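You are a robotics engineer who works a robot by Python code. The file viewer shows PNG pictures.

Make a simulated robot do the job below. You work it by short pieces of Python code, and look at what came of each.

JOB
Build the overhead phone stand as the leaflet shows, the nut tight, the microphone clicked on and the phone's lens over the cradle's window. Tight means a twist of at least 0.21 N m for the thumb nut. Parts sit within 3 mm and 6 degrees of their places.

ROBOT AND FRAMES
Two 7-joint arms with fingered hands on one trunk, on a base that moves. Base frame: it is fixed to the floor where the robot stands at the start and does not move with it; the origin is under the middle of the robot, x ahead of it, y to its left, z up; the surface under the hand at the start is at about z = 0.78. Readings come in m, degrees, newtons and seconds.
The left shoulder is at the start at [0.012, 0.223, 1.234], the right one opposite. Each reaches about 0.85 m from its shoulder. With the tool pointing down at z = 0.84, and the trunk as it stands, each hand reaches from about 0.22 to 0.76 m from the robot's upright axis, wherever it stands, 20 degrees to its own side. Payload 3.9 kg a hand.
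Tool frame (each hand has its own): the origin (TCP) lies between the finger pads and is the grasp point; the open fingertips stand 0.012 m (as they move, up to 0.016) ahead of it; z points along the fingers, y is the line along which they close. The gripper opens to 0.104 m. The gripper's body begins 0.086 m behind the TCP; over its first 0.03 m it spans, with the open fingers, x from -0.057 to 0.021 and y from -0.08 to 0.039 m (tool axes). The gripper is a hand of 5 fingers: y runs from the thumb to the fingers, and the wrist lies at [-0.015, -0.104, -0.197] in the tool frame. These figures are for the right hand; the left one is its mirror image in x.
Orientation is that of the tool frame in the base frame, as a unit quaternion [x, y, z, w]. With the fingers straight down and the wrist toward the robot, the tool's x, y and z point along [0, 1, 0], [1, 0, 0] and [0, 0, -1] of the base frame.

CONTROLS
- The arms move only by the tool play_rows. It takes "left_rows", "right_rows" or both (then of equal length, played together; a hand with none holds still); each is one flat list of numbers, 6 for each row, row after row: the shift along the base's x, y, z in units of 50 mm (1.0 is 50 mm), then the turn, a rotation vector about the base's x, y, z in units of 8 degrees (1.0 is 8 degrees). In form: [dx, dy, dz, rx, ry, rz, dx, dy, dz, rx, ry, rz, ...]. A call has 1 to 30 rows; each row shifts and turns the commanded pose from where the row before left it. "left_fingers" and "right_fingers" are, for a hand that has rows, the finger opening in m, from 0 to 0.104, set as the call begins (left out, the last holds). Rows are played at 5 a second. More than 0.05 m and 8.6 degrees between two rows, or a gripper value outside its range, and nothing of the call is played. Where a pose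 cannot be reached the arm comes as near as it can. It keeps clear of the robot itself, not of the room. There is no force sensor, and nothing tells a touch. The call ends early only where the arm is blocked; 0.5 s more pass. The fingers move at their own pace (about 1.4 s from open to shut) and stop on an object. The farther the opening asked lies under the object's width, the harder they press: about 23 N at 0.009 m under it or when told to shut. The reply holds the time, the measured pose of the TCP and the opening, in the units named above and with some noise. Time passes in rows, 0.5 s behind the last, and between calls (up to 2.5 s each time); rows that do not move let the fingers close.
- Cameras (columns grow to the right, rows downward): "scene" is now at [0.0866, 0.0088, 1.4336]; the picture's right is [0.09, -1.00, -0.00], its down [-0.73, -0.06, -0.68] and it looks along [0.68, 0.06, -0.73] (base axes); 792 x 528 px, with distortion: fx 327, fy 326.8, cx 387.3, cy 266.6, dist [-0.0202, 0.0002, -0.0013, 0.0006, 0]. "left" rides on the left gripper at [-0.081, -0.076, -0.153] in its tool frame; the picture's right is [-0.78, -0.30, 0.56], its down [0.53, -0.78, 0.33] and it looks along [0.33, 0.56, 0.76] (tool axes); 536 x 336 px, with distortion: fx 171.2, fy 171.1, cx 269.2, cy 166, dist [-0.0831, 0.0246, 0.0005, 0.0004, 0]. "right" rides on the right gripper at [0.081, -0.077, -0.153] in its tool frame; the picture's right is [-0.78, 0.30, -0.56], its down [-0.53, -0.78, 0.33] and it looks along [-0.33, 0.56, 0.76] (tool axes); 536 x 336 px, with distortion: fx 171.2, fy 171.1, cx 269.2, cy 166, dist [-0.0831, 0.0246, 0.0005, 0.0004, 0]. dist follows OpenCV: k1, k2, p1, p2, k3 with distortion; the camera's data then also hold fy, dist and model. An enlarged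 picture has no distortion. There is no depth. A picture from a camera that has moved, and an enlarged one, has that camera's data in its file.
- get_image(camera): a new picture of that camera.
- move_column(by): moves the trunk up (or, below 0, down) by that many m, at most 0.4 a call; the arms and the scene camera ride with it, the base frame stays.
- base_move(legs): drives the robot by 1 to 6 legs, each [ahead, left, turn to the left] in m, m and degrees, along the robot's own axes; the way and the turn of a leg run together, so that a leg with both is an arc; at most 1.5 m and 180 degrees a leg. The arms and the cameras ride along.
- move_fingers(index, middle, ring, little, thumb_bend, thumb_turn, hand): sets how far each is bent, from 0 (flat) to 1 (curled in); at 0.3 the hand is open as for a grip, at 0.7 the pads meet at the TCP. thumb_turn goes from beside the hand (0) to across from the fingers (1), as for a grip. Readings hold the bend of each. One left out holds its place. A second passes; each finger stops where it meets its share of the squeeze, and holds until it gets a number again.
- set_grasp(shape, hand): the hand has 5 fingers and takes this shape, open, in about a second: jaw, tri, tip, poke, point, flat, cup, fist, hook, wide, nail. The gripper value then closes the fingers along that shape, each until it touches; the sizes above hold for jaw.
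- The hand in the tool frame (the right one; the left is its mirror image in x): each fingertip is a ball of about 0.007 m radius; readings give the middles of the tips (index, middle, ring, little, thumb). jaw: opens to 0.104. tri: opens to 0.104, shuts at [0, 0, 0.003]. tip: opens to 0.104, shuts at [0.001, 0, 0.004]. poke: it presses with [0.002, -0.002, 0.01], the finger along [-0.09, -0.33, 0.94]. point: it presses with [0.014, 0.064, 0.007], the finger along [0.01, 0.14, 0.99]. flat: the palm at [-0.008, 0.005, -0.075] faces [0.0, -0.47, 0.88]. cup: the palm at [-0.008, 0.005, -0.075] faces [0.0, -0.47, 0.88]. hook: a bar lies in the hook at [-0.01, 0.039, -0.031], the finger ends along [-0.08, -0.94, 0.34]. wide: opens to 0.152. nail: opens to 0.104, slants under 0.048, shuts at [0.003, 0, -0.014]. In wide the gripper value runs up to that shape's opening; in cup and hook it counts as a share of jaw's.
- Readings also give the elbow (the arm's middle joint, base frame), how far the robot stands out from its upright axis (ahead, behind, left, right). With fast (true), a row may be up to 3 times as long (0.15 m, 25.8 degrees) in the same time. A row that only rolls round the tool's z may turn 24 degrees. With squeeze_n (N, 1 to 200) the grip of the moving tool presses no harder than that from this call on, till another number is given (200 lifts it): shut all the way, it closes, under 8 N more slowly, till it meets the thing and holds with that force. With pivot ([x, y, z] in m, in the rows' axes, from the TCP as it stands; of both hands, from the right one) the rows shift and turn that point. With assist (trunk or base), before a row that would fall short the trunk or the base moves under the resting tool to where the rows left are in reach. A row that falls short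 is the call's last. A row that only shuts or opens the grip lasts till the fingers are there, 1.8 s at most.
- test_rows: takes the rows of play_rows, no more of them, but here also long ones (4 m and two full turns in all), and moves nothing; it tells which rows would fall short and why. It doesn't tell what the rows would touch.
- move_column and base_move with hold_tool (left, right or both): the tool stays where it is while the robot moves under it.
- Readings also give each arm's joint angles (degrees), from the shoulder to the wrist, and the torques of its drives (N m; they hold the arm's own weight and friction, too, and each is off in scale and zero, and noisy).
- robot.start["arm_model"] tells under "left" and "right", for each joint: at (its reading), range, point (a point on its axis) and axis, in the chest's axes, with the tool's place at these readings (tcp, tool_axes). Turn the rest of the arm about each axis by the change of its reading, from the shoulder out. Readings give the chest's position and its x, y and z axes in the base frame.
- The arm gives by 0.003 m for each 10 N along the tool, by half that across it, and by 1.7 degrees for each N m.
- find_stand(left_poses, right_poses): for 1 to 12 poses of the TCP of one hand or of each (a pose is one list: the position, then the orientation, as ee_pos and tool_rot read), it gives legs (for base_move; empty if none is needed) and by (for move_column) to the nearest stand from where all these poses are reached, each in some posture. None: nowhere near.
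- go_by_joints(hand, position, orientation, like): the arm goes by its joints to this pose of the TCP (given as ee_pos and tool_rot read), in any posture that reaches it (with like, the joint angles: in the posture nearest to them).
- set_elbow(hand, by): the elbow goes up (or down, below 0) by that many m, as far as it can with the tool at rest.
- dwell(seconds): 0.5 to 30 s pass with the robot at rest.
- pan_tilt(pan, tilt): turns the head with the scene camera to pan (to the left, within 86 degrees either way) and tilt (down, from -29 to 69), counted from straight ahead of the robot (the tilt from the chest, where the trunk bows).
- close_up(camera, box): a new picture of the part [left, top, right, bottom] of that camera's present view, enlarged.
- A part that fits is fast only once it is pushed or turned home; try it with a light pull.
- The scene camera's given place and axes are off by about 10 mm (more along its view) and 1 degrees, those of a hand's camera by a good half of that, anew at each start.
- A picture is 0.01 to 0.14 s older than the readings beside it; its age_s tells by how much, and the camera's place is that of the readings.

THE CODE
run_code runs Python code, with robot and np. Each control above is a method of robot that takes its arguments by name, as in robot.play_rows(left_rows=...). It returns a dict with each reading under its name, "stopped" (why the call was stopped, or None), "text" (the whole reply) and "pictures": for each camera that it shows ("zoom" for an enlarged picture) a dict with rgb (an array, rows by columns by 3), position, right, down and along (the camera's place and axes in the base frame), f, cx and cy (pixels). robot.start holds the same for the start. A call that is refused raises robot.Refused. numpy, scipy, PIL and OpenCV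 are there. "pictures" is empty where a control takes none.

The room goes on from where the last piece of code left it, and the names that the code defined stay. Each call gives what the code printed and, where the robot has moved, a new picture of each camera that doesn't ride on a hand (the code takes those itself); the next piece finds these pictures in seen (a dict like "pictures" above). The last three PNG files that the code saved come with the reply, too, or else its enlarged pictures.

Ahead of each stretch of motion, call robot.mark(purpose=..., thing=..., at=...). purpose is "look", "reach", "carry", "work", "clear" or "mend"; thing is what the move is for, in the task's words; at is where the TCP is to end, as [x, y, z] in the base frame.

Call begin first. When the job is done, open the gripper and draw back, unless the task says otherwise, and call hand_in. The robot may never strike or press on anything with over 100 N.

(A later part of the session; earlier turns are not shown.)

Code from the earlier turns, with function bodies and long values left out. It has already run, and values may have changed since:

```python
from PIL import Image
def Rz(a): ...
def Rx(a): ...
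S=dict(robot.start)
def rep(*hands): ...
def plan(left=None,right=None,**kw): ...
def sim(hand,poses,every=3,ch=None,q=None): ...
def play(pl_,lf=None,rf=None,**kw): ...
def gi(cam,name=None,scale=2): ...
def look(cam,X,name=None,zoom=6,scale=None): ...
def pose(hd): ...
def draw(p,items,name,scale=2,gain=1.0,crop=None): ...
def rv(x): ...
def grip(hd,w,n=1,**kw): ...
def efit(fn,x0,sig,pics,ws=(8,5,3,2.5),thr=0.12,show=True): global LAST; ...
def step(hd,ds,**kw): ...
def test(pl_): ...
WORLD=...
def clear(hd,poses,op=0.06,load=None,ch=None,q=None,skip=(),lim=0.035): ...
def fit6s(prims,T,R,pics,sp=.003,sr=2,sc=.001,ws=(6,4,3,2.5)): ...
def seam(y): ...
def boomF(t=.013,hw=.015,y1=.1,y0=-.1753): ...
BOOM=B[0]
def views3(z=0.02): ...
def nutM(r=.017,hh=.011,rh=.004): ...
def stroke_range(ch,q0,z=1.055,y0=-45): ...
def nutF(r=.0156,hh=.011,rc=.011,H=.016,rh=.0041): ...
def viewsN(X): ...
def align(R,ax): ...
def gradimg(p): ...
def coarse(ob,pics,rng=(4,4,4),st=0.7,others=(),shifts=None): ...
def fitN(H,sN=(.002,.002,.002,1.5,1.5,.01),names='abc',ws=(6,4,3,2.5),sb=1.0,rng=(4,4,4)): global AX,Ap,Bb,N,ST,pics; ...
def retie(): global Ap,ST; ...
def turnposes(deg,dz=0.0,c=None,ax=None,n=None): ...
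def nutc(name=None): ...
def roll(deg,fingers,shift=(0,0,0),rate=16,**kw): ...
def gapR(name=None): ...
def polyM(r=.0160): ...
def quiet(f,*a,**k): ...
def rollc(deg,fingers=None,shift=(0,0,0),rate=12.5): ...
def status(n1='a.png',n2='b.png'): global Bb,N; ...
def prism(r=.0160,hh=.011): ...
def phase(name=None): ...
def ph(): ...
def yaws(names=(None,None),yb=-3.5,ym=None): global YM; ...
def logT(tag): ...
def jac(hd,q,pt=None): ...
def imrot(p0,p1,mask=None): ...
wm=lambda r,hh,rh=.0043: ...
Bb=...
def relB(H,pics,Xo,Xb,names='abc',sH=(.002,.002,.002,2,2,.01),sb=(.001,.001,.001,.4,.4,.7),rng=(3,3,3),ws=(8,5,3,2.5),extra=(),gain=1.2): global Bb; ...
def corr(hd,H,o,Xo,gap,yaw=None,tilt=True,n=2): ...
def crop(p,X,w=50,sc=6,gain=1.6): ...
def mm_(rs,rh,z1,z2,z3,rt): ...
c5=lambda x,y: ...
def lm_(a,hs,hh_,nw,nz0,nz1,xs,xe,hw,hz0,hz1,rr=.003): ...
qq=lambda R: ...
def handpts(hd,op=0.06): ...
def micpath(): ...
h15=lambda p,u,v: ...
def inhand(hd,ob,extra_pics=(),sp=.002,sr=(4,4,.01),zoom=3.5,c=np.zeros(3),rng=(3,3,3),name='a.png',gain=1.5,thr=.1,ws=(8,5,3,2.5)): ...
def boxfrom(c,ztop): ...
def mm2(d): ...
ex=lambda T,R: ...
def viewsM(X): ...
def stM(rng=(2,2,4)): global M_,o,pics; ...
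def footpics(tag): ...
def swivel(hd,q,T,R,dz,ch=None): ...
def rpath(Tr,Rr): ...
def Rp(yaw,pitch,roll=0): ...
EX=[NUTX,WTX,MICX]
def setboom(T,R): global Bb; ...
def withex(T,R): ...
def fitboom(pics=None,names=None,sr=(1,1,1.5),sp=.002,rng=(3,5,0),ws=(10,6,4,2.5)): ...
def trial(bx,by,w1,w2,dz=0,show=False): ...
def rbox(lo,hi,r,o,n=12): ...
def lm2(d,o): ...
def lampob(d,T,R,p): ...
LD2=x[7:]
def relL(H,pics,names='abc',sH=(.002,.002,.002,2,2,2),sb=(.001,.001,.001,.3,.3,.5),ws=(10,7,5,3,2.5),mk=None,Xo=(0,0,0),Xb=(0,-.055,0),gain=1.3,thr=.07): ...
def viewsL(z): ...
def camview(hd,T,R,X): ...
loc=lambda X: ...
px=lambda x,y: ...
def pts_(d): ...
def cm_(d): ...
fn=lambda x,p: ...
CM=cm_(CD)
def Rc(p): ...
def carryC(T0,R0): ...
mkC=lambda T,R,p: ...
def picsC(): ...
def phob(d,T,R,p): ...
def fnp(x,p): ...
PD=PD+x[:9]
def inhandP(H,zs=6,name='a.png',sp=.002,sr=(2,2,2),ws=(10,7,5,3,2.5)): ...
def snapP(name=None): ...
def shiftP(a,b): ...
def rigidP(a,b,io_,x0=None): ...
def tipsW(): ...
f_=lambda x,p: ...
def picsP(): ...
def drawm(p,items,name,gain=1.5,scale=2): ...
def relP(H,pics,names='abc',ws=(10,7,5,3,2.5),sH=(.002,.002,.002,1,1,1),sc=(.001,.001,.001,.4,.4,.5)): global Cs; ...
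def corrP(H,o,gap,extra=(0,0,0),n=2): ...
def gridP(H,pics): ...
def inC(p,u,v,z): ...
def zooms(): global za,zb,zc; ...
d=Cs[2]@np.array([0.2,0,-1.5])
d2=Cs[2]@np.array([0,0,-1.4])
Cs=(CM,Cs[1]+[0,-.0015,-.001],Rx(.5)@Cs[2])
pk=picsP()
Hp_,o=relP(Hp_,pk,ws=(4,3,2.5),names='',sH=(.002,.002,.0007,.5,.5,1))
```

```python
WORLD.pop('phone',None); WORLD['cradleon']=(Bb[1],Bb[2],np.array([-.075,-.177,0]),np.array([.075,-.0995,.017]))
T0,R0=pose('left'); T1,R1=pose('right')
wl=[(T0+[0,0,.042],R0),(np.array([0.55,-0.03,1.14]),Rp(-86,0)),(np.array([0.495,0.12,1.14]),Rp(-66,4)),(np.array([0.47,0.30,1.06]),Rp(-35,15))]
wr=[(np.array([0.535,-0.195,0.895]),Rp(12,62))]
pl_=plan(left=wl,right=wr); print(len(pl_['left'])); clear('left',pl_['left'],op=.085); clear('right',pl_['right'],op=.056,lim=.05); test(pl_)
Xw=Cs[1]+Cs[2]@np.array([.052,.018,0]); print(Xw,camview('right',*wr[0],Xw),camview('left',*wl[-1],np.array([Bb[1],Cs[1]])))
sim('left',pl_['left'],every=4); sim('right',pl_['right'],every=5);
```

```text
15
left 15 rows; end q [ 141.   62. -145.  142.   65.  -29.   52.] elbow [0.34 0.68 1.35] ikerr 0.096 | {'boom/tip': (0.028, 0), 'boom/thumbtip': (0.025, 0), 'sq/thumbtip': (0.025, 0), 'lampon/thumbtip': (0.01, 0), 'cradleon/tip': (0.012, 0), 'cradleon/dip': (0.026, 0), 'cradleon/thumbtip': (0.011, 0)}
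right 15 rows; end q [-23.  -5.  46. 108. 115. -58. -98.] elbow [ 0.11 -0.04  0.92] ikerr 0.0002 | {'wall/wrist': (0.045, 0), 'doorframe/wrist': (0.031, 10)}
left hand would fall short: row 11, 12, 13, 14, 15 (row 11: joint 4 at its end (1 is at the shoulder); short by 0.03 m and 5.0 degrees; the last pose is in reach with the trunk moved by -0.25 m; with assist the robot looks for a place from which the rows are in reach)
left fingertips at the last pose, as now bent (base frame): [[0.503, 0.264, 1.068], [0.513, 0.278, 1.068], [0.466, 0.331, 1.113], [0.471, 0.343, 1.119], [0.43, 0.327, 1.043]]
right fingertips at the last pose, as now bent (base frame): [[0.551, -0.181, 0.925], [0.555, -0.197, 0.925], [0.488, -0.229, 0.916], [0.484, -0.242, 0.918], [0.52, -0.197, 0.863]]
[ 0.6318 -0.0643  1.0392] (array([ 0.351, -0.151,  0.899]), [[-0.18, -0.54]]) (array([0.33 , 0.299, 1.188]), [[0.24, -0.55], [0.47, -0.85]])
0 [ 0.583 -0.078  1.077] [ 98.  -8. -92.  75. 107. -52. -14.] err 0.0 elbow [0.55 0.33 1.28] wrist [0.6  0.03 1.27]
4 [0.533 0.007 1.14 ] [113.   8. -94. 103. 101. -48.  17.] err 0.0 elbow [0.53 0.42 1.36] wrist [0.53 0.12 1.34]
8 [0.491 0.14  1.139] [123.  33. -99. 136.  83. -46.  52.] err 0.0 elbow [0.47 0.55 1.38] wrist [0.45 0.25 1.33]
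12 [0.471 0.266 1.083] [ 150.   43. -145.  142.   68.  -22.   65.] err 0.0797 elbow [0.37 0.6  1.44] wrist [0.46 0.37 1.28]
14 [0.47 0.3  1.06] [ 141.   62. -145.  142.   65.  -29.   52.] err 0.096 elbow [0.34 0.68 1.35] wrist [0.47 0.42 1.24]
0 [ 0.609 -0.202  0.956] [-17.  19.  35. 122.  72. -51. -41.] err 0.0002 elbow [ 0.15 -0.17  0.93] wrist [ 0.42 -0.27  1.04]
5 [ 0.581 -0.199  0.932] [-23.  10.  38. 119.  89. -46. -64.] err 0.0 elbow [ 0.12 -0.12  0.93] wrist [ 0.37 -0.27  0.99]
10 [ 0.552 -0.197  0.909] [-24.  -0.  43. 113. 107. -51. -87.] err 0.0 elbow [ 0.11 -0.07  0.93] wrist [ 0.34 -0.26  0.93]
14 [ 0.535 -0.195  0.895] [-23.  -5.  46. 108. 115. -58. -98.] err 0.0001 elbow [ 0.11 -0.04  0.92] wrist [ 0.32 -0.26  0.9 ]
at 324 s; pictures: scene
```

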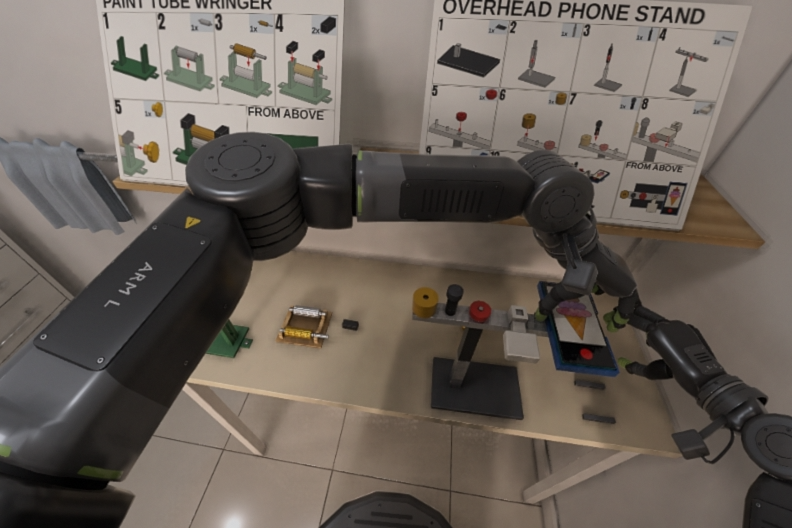

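```python
wl=[(T0+[0,0,.044],R0),(np.array([0.572,0.0,1.148]),Rp(-86,0)),(np.array([0.575,0.18,1.148]),Rp(-68,0)),(np.array([0.61,0.36,1.03]),Rp(-35,6))]
wr=[(np.array([0.565,-0.195,0.885]),Rp(9,57))]
pl_=plan(left=wl,right=wr); print(len(pl_['left'])); clear('left',pl_['left'],op=.085); clear('right',pl_['right'],op=.056,lim=.05); print(camview('right',*wr[0],Xw))
if test(pl_):
    robot.mark(purpose='clear',thing='phone stand',at=[0.61,0.36,1.03])
    play(pl_); rep()
    fs=look('scene',Bb[1]+Bb[2]@np.array([0,-.04,-0.04]),'a.png',zoom=2.6,scale=2); fr=look('right',Xw,None,zoom=6); draw(fr,[],'b.png',gain=1.8); gi('right','c.png')
```

```text
17
left 17 rows; end q [ 104.   71. -109.  132.   65.  -45.   37.] elbow [0.35 0.69 1.26] ikerr 0.0 | {'boom/tip': (0.028, 0), 'boom/thumbtip': (0.025, 0), 'sq/thumbtip': (0.025, 0), 'lampon/thumbtip': (0.01, 0), 'cradleon/tip': (0.012, 0), 'cradleon/dip': (0.026, 0), 'cradleon/thumbtip': (0.011, 0)}
right 17 rows; end q [-22.  -3.  41. 110. 107. -49. -93.] elbow [ 0.12 -0.05  0.92] ikerr 0.0001 | {'wall/wrist': (0.046, 0), 'doorframe/wrist': (0.046, 12)}
(array([ 0.384, -0.142,  0.904]), [[-0.14, -0.72]])
in reach
left [0.6101 0.3593 1.0265] y [ 0.813 -0.573  0.102] z [ 0.086 -0.056 -0.995] open 0.0853 q [101.7, 69.9, -107.7, 132.1, 62.5, -45.5, 38.7] elb [0.3581, 0.6967, 1.2532]
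right [ 0.5651 -0.194   0.8841] y [0.538 0.09  0.838] z [ 0.828  0.132 -0.545] open 0.0558 q [-28.3, 6.3, 32.3, 108.7, 120.7, -37.7, -100.9] elb [0.0849, -0.0962, 0.9429]
t 328.5 stopped None base [0.2131, 0.1737, -0.2] out [0.46, 0.337, 0.594, 0.466]
at 328 s; pictures: scene, a.png, b.png, c.png
```

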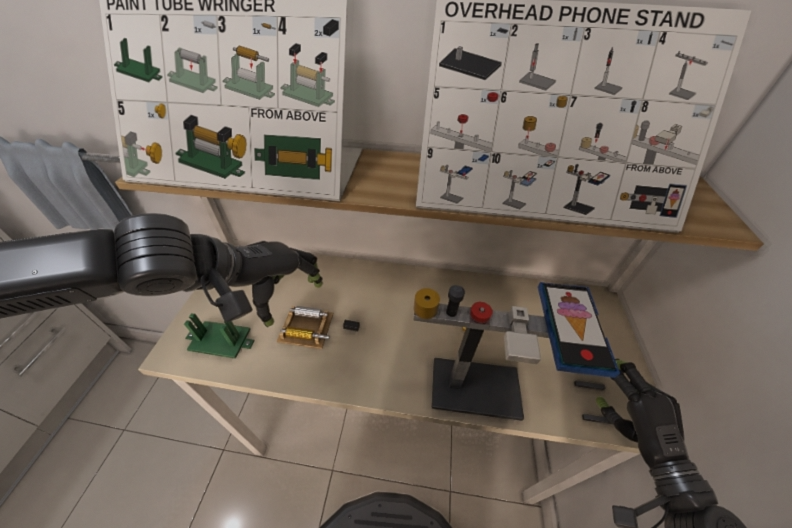

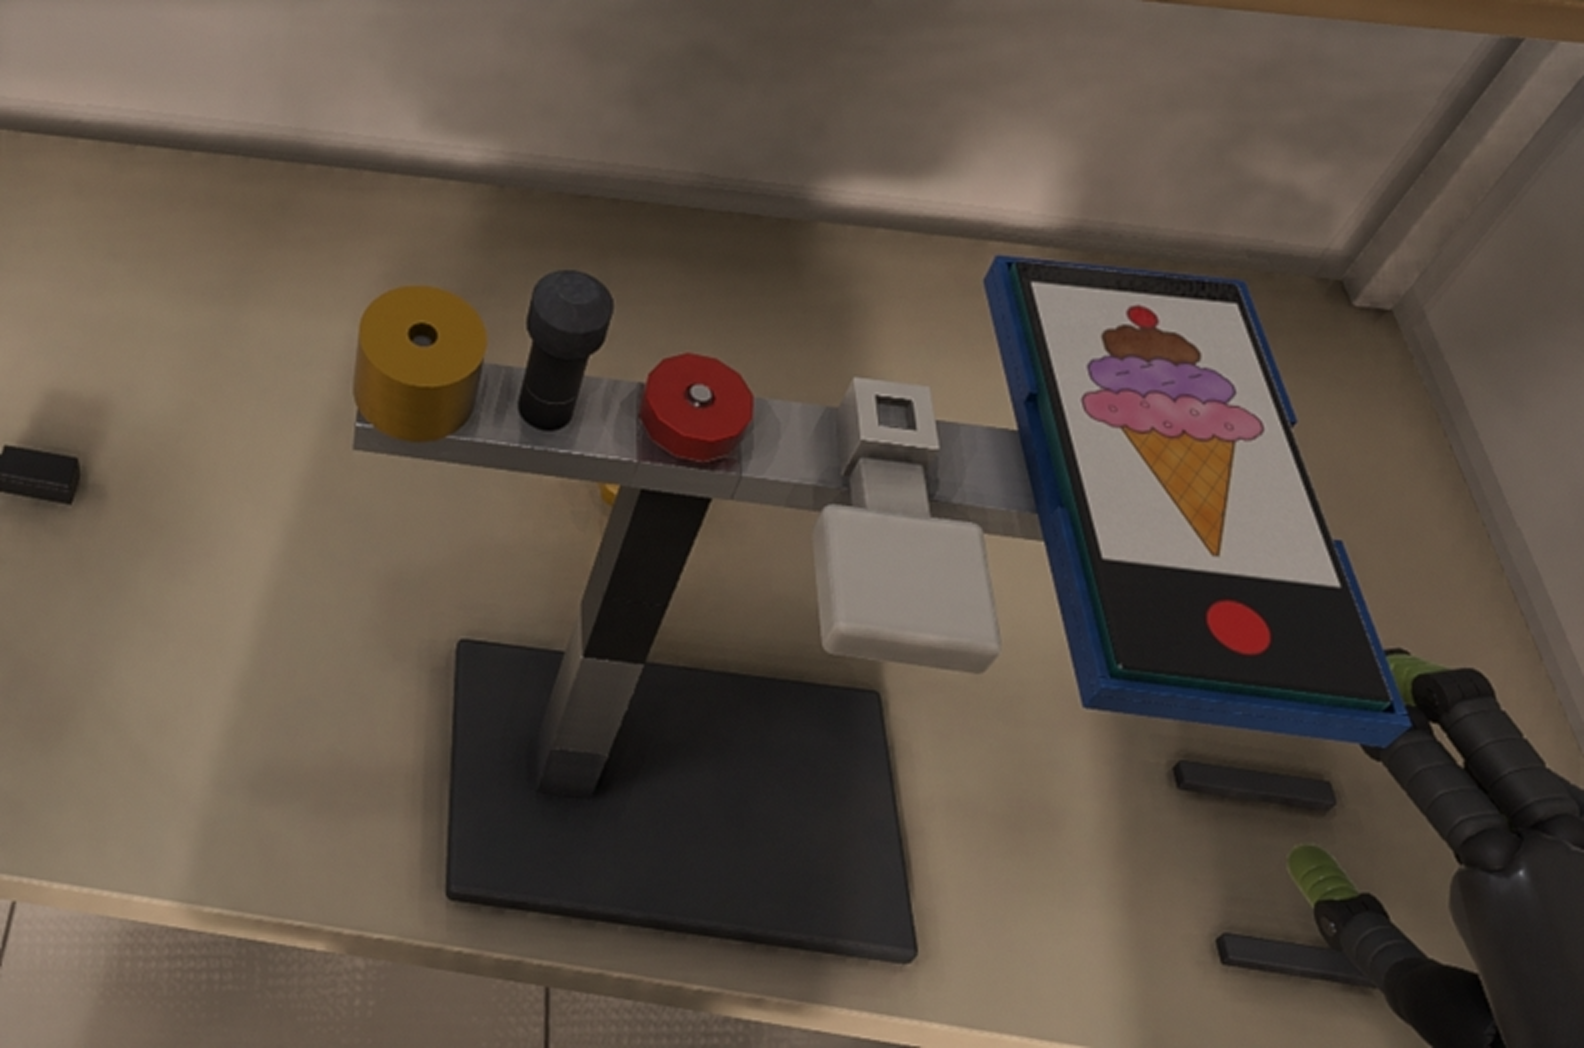

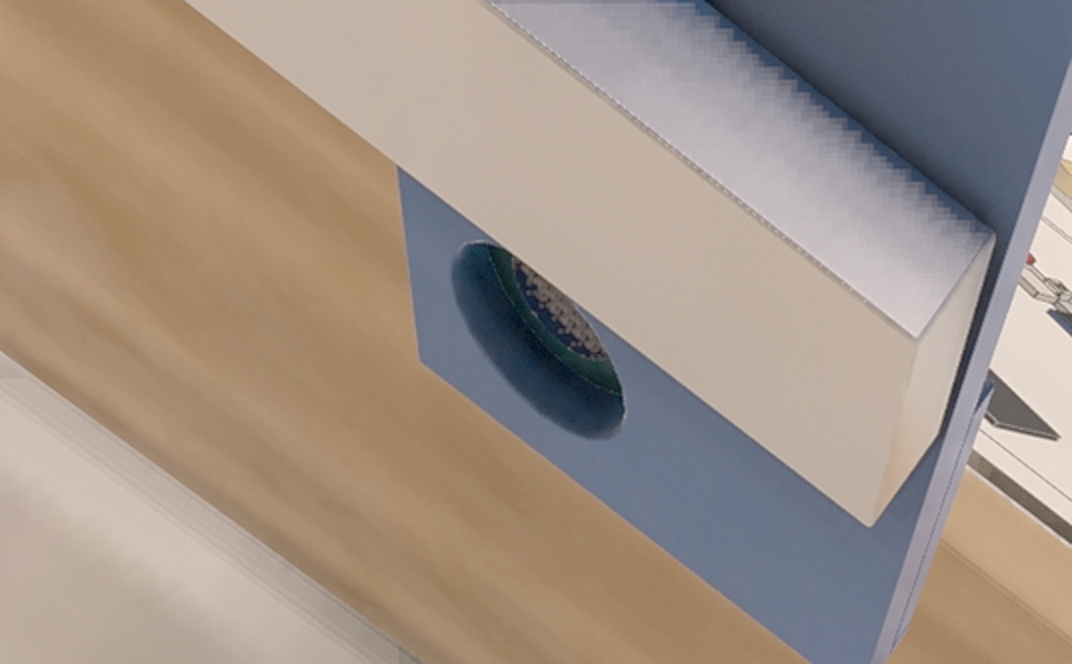

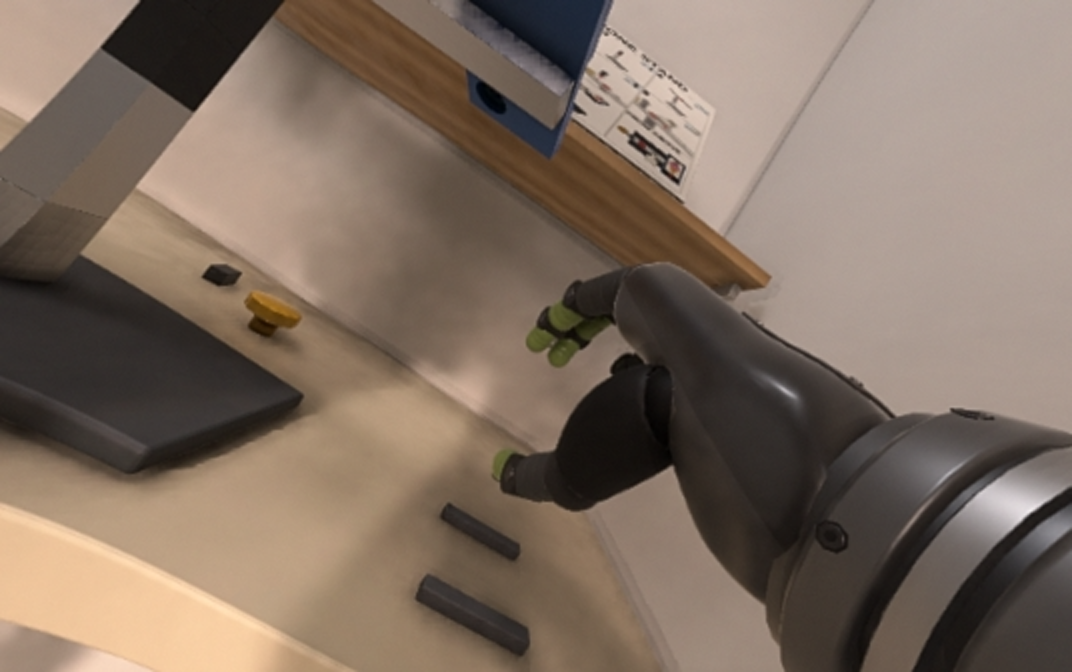

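```python
pf1=look('scene',Bb[1]+Bb[2]@np.array([0,-.045,0.01]),None,zoom=3.1); pf2=look('left',Bb[1]+Bb[2]@np.array([0,-.02,0.01]),None,zoom=3.2)
setboom(np.array([0.589,0.057,1.0386]),Rx(.6)@Rz(-4)); fitboom([pf1],sr=(1.5,1,1.5),sp=.003)
def allf(x,p):
    T,R=Bb[1]+x[:3],rv(x[3:6])@Bb[2]; out=[(BOOM,T,R)]
    for i,e in enumerate(EX): out.append((e[0],T+R@(e[1]+x[6+3*i:9+3*i]),R@e[2]))
    k=6+3*len(EX)
    out.append(lampob(LD2,T+R@(np.array([0,-.055,0])+x[k:k+3]),R@rv(x[k+3:k+6]),p))
    Tc,Rc_=T+R@(np.array([0,-.13825,0])+x[k+6:k+9]),R@rv(x[k+9:k+12]); out.append((CM,Tc,Rc_))
    out.append(phob(PD,Tc+Rc_@(np.array([0,0,.0071])+x[k+12:k+15]),Rc_@rv(x[k+15:k+18]),p)); return out
nE=len(EX); sg=np.r_[.001,.001,.0003,.5,.5,.5,[.001]*3*nE,[.001,.001,.001,1.5,2.5,1.5],[.001,.001,.0005,.5,.5,1]*2]
x=efit(allf,np.zeros(len(sg)),sg,[pf1],ws=(8,5,3,2.5),thr=.06,show=False); print(LAST)
k=6+3*nE
for i,n in enumerate(['nut','weight','mic'][:nE]): print(n,(x[6+3*i:9+3*i]*1000).round(1))
for j,n in enumerate(['lamp','cradle','phone']): print(n,(x[k+6*j:k+6*j+3]*1000).round(1),x[k+6*j+3:k+6*j+6].round(1))
drawm(pf1,allf(x,pf1),'a.png'); draw(pf2,[],'b.png',gain=1.4); yaws(ym=-3.8)
ps0=robot.start['pictures']['scene']; Image.fromarray(np.vstack([ps0['rgb'],gi('scene')['rgb']])).save('c.png')
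```

```text
coarse [0.5 1.3 0. ]
boom [0.5891 0.0582 1.0385] yaw -4.36 up [-0.0005 -0.0072  1.    ] [('scene', 446, 0.3)]
[('scene', 892, 0.22)]
nut [-0.2 -0.2  0. ]
weight [ 0.5  0.  -0. ]
mic [ 0.3 -0.   0.1]
lamp [ 0.4 -0.5  0.6] [-0.1 -2.3 -0. ]
cradle [ 0.2 -0.2 -0.1] [0.1 0.2 0.7]
phone [0.1 0.6 0. ] [-0.1 -0.2  0.2]
base [0.5858 0.0597 0.795 ] -3.46 ('scene', 66, 0.14) | boom [0.5892 0.0578 1.0385] -5.3 rx -1.19 ('scene', 197, 0.41)
at 328 s; pictures: a.png, b.png, c.png
```

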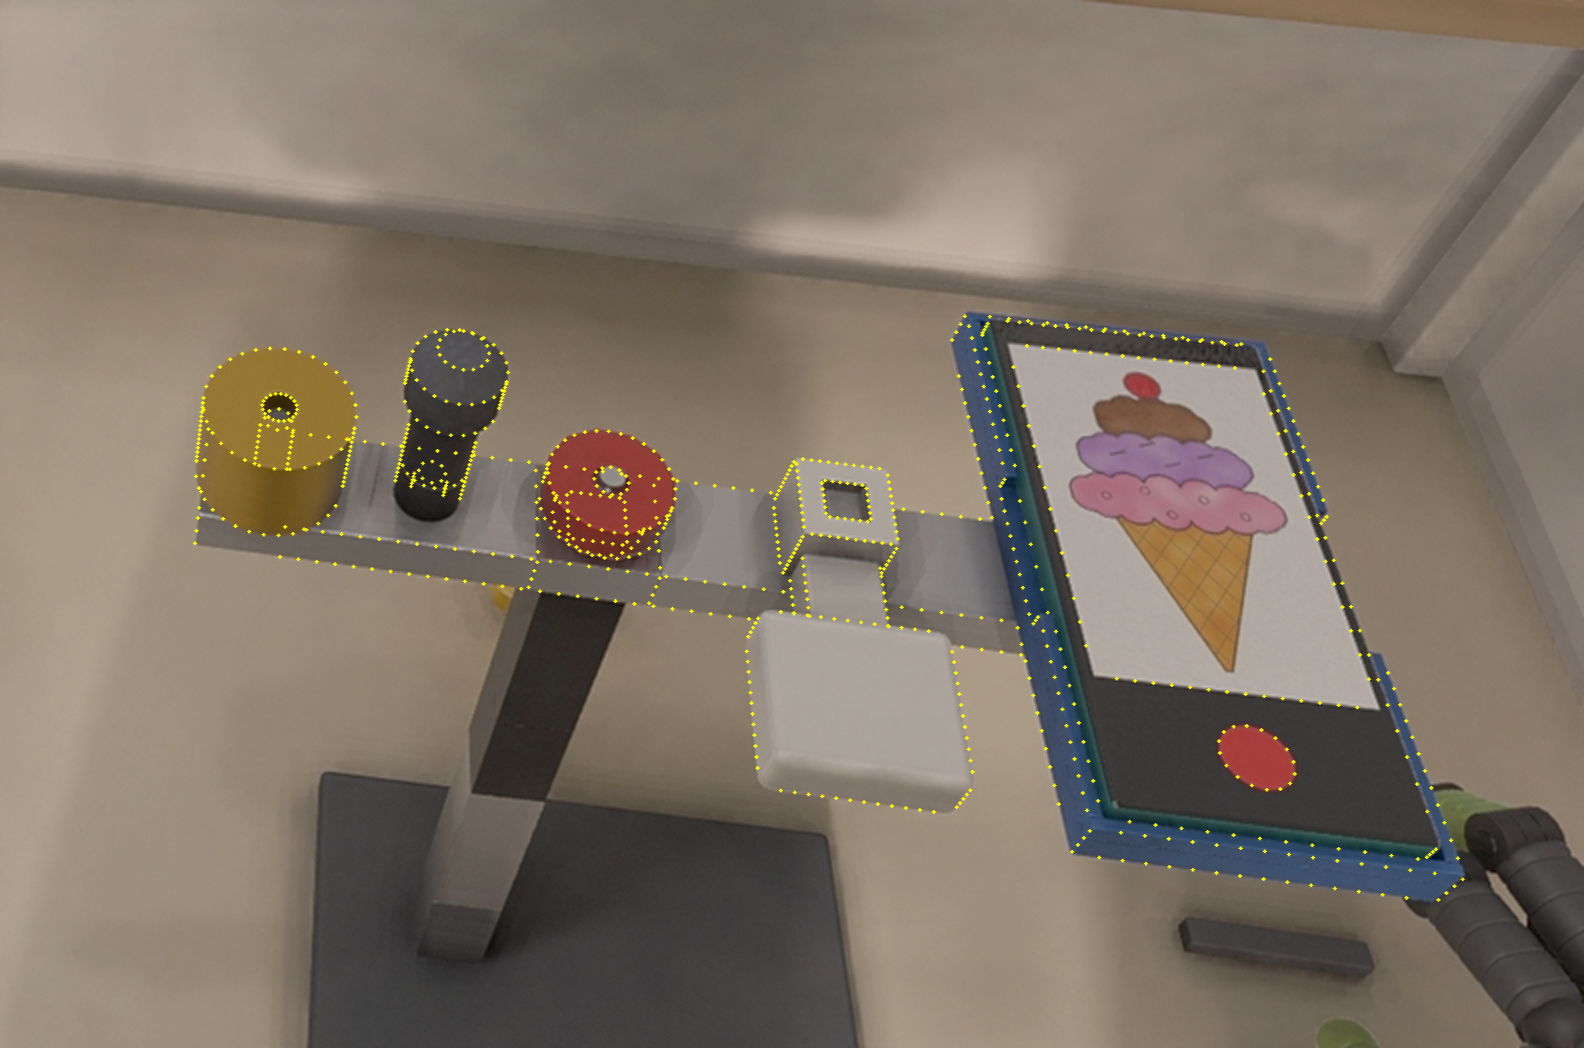

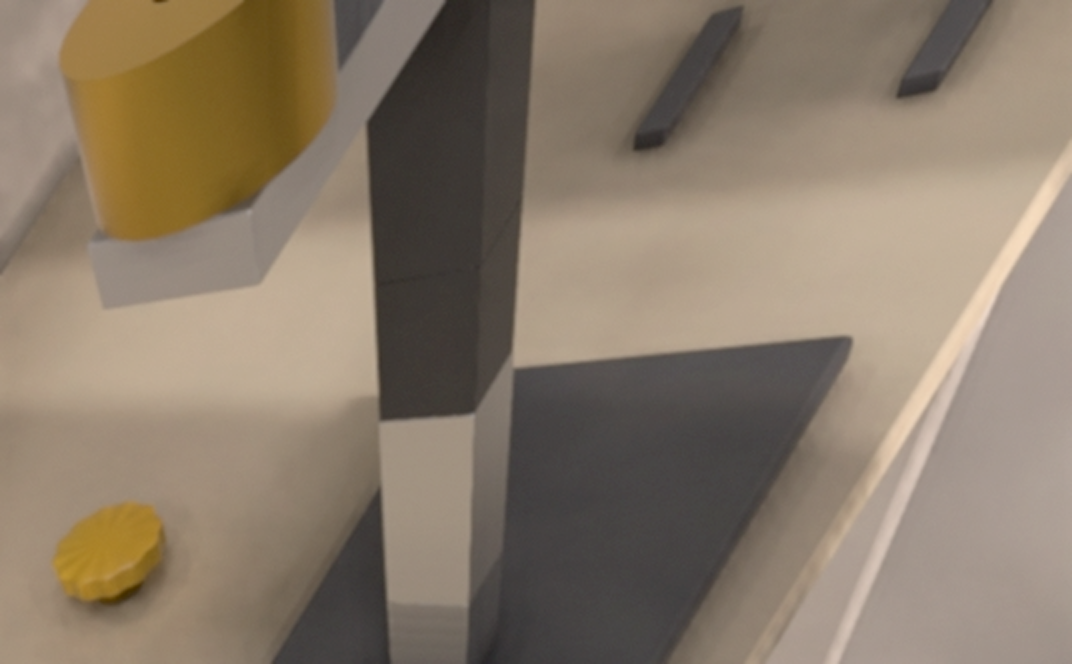

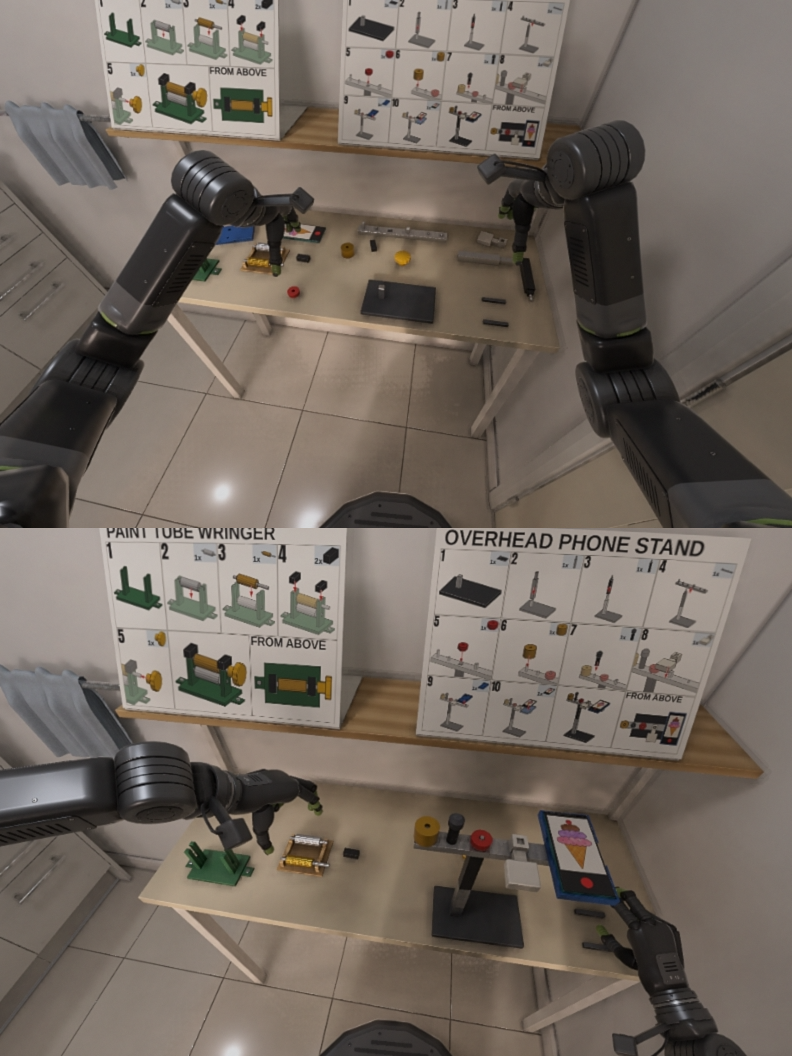

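Request:
hand_in()

```text
Handed in.
```

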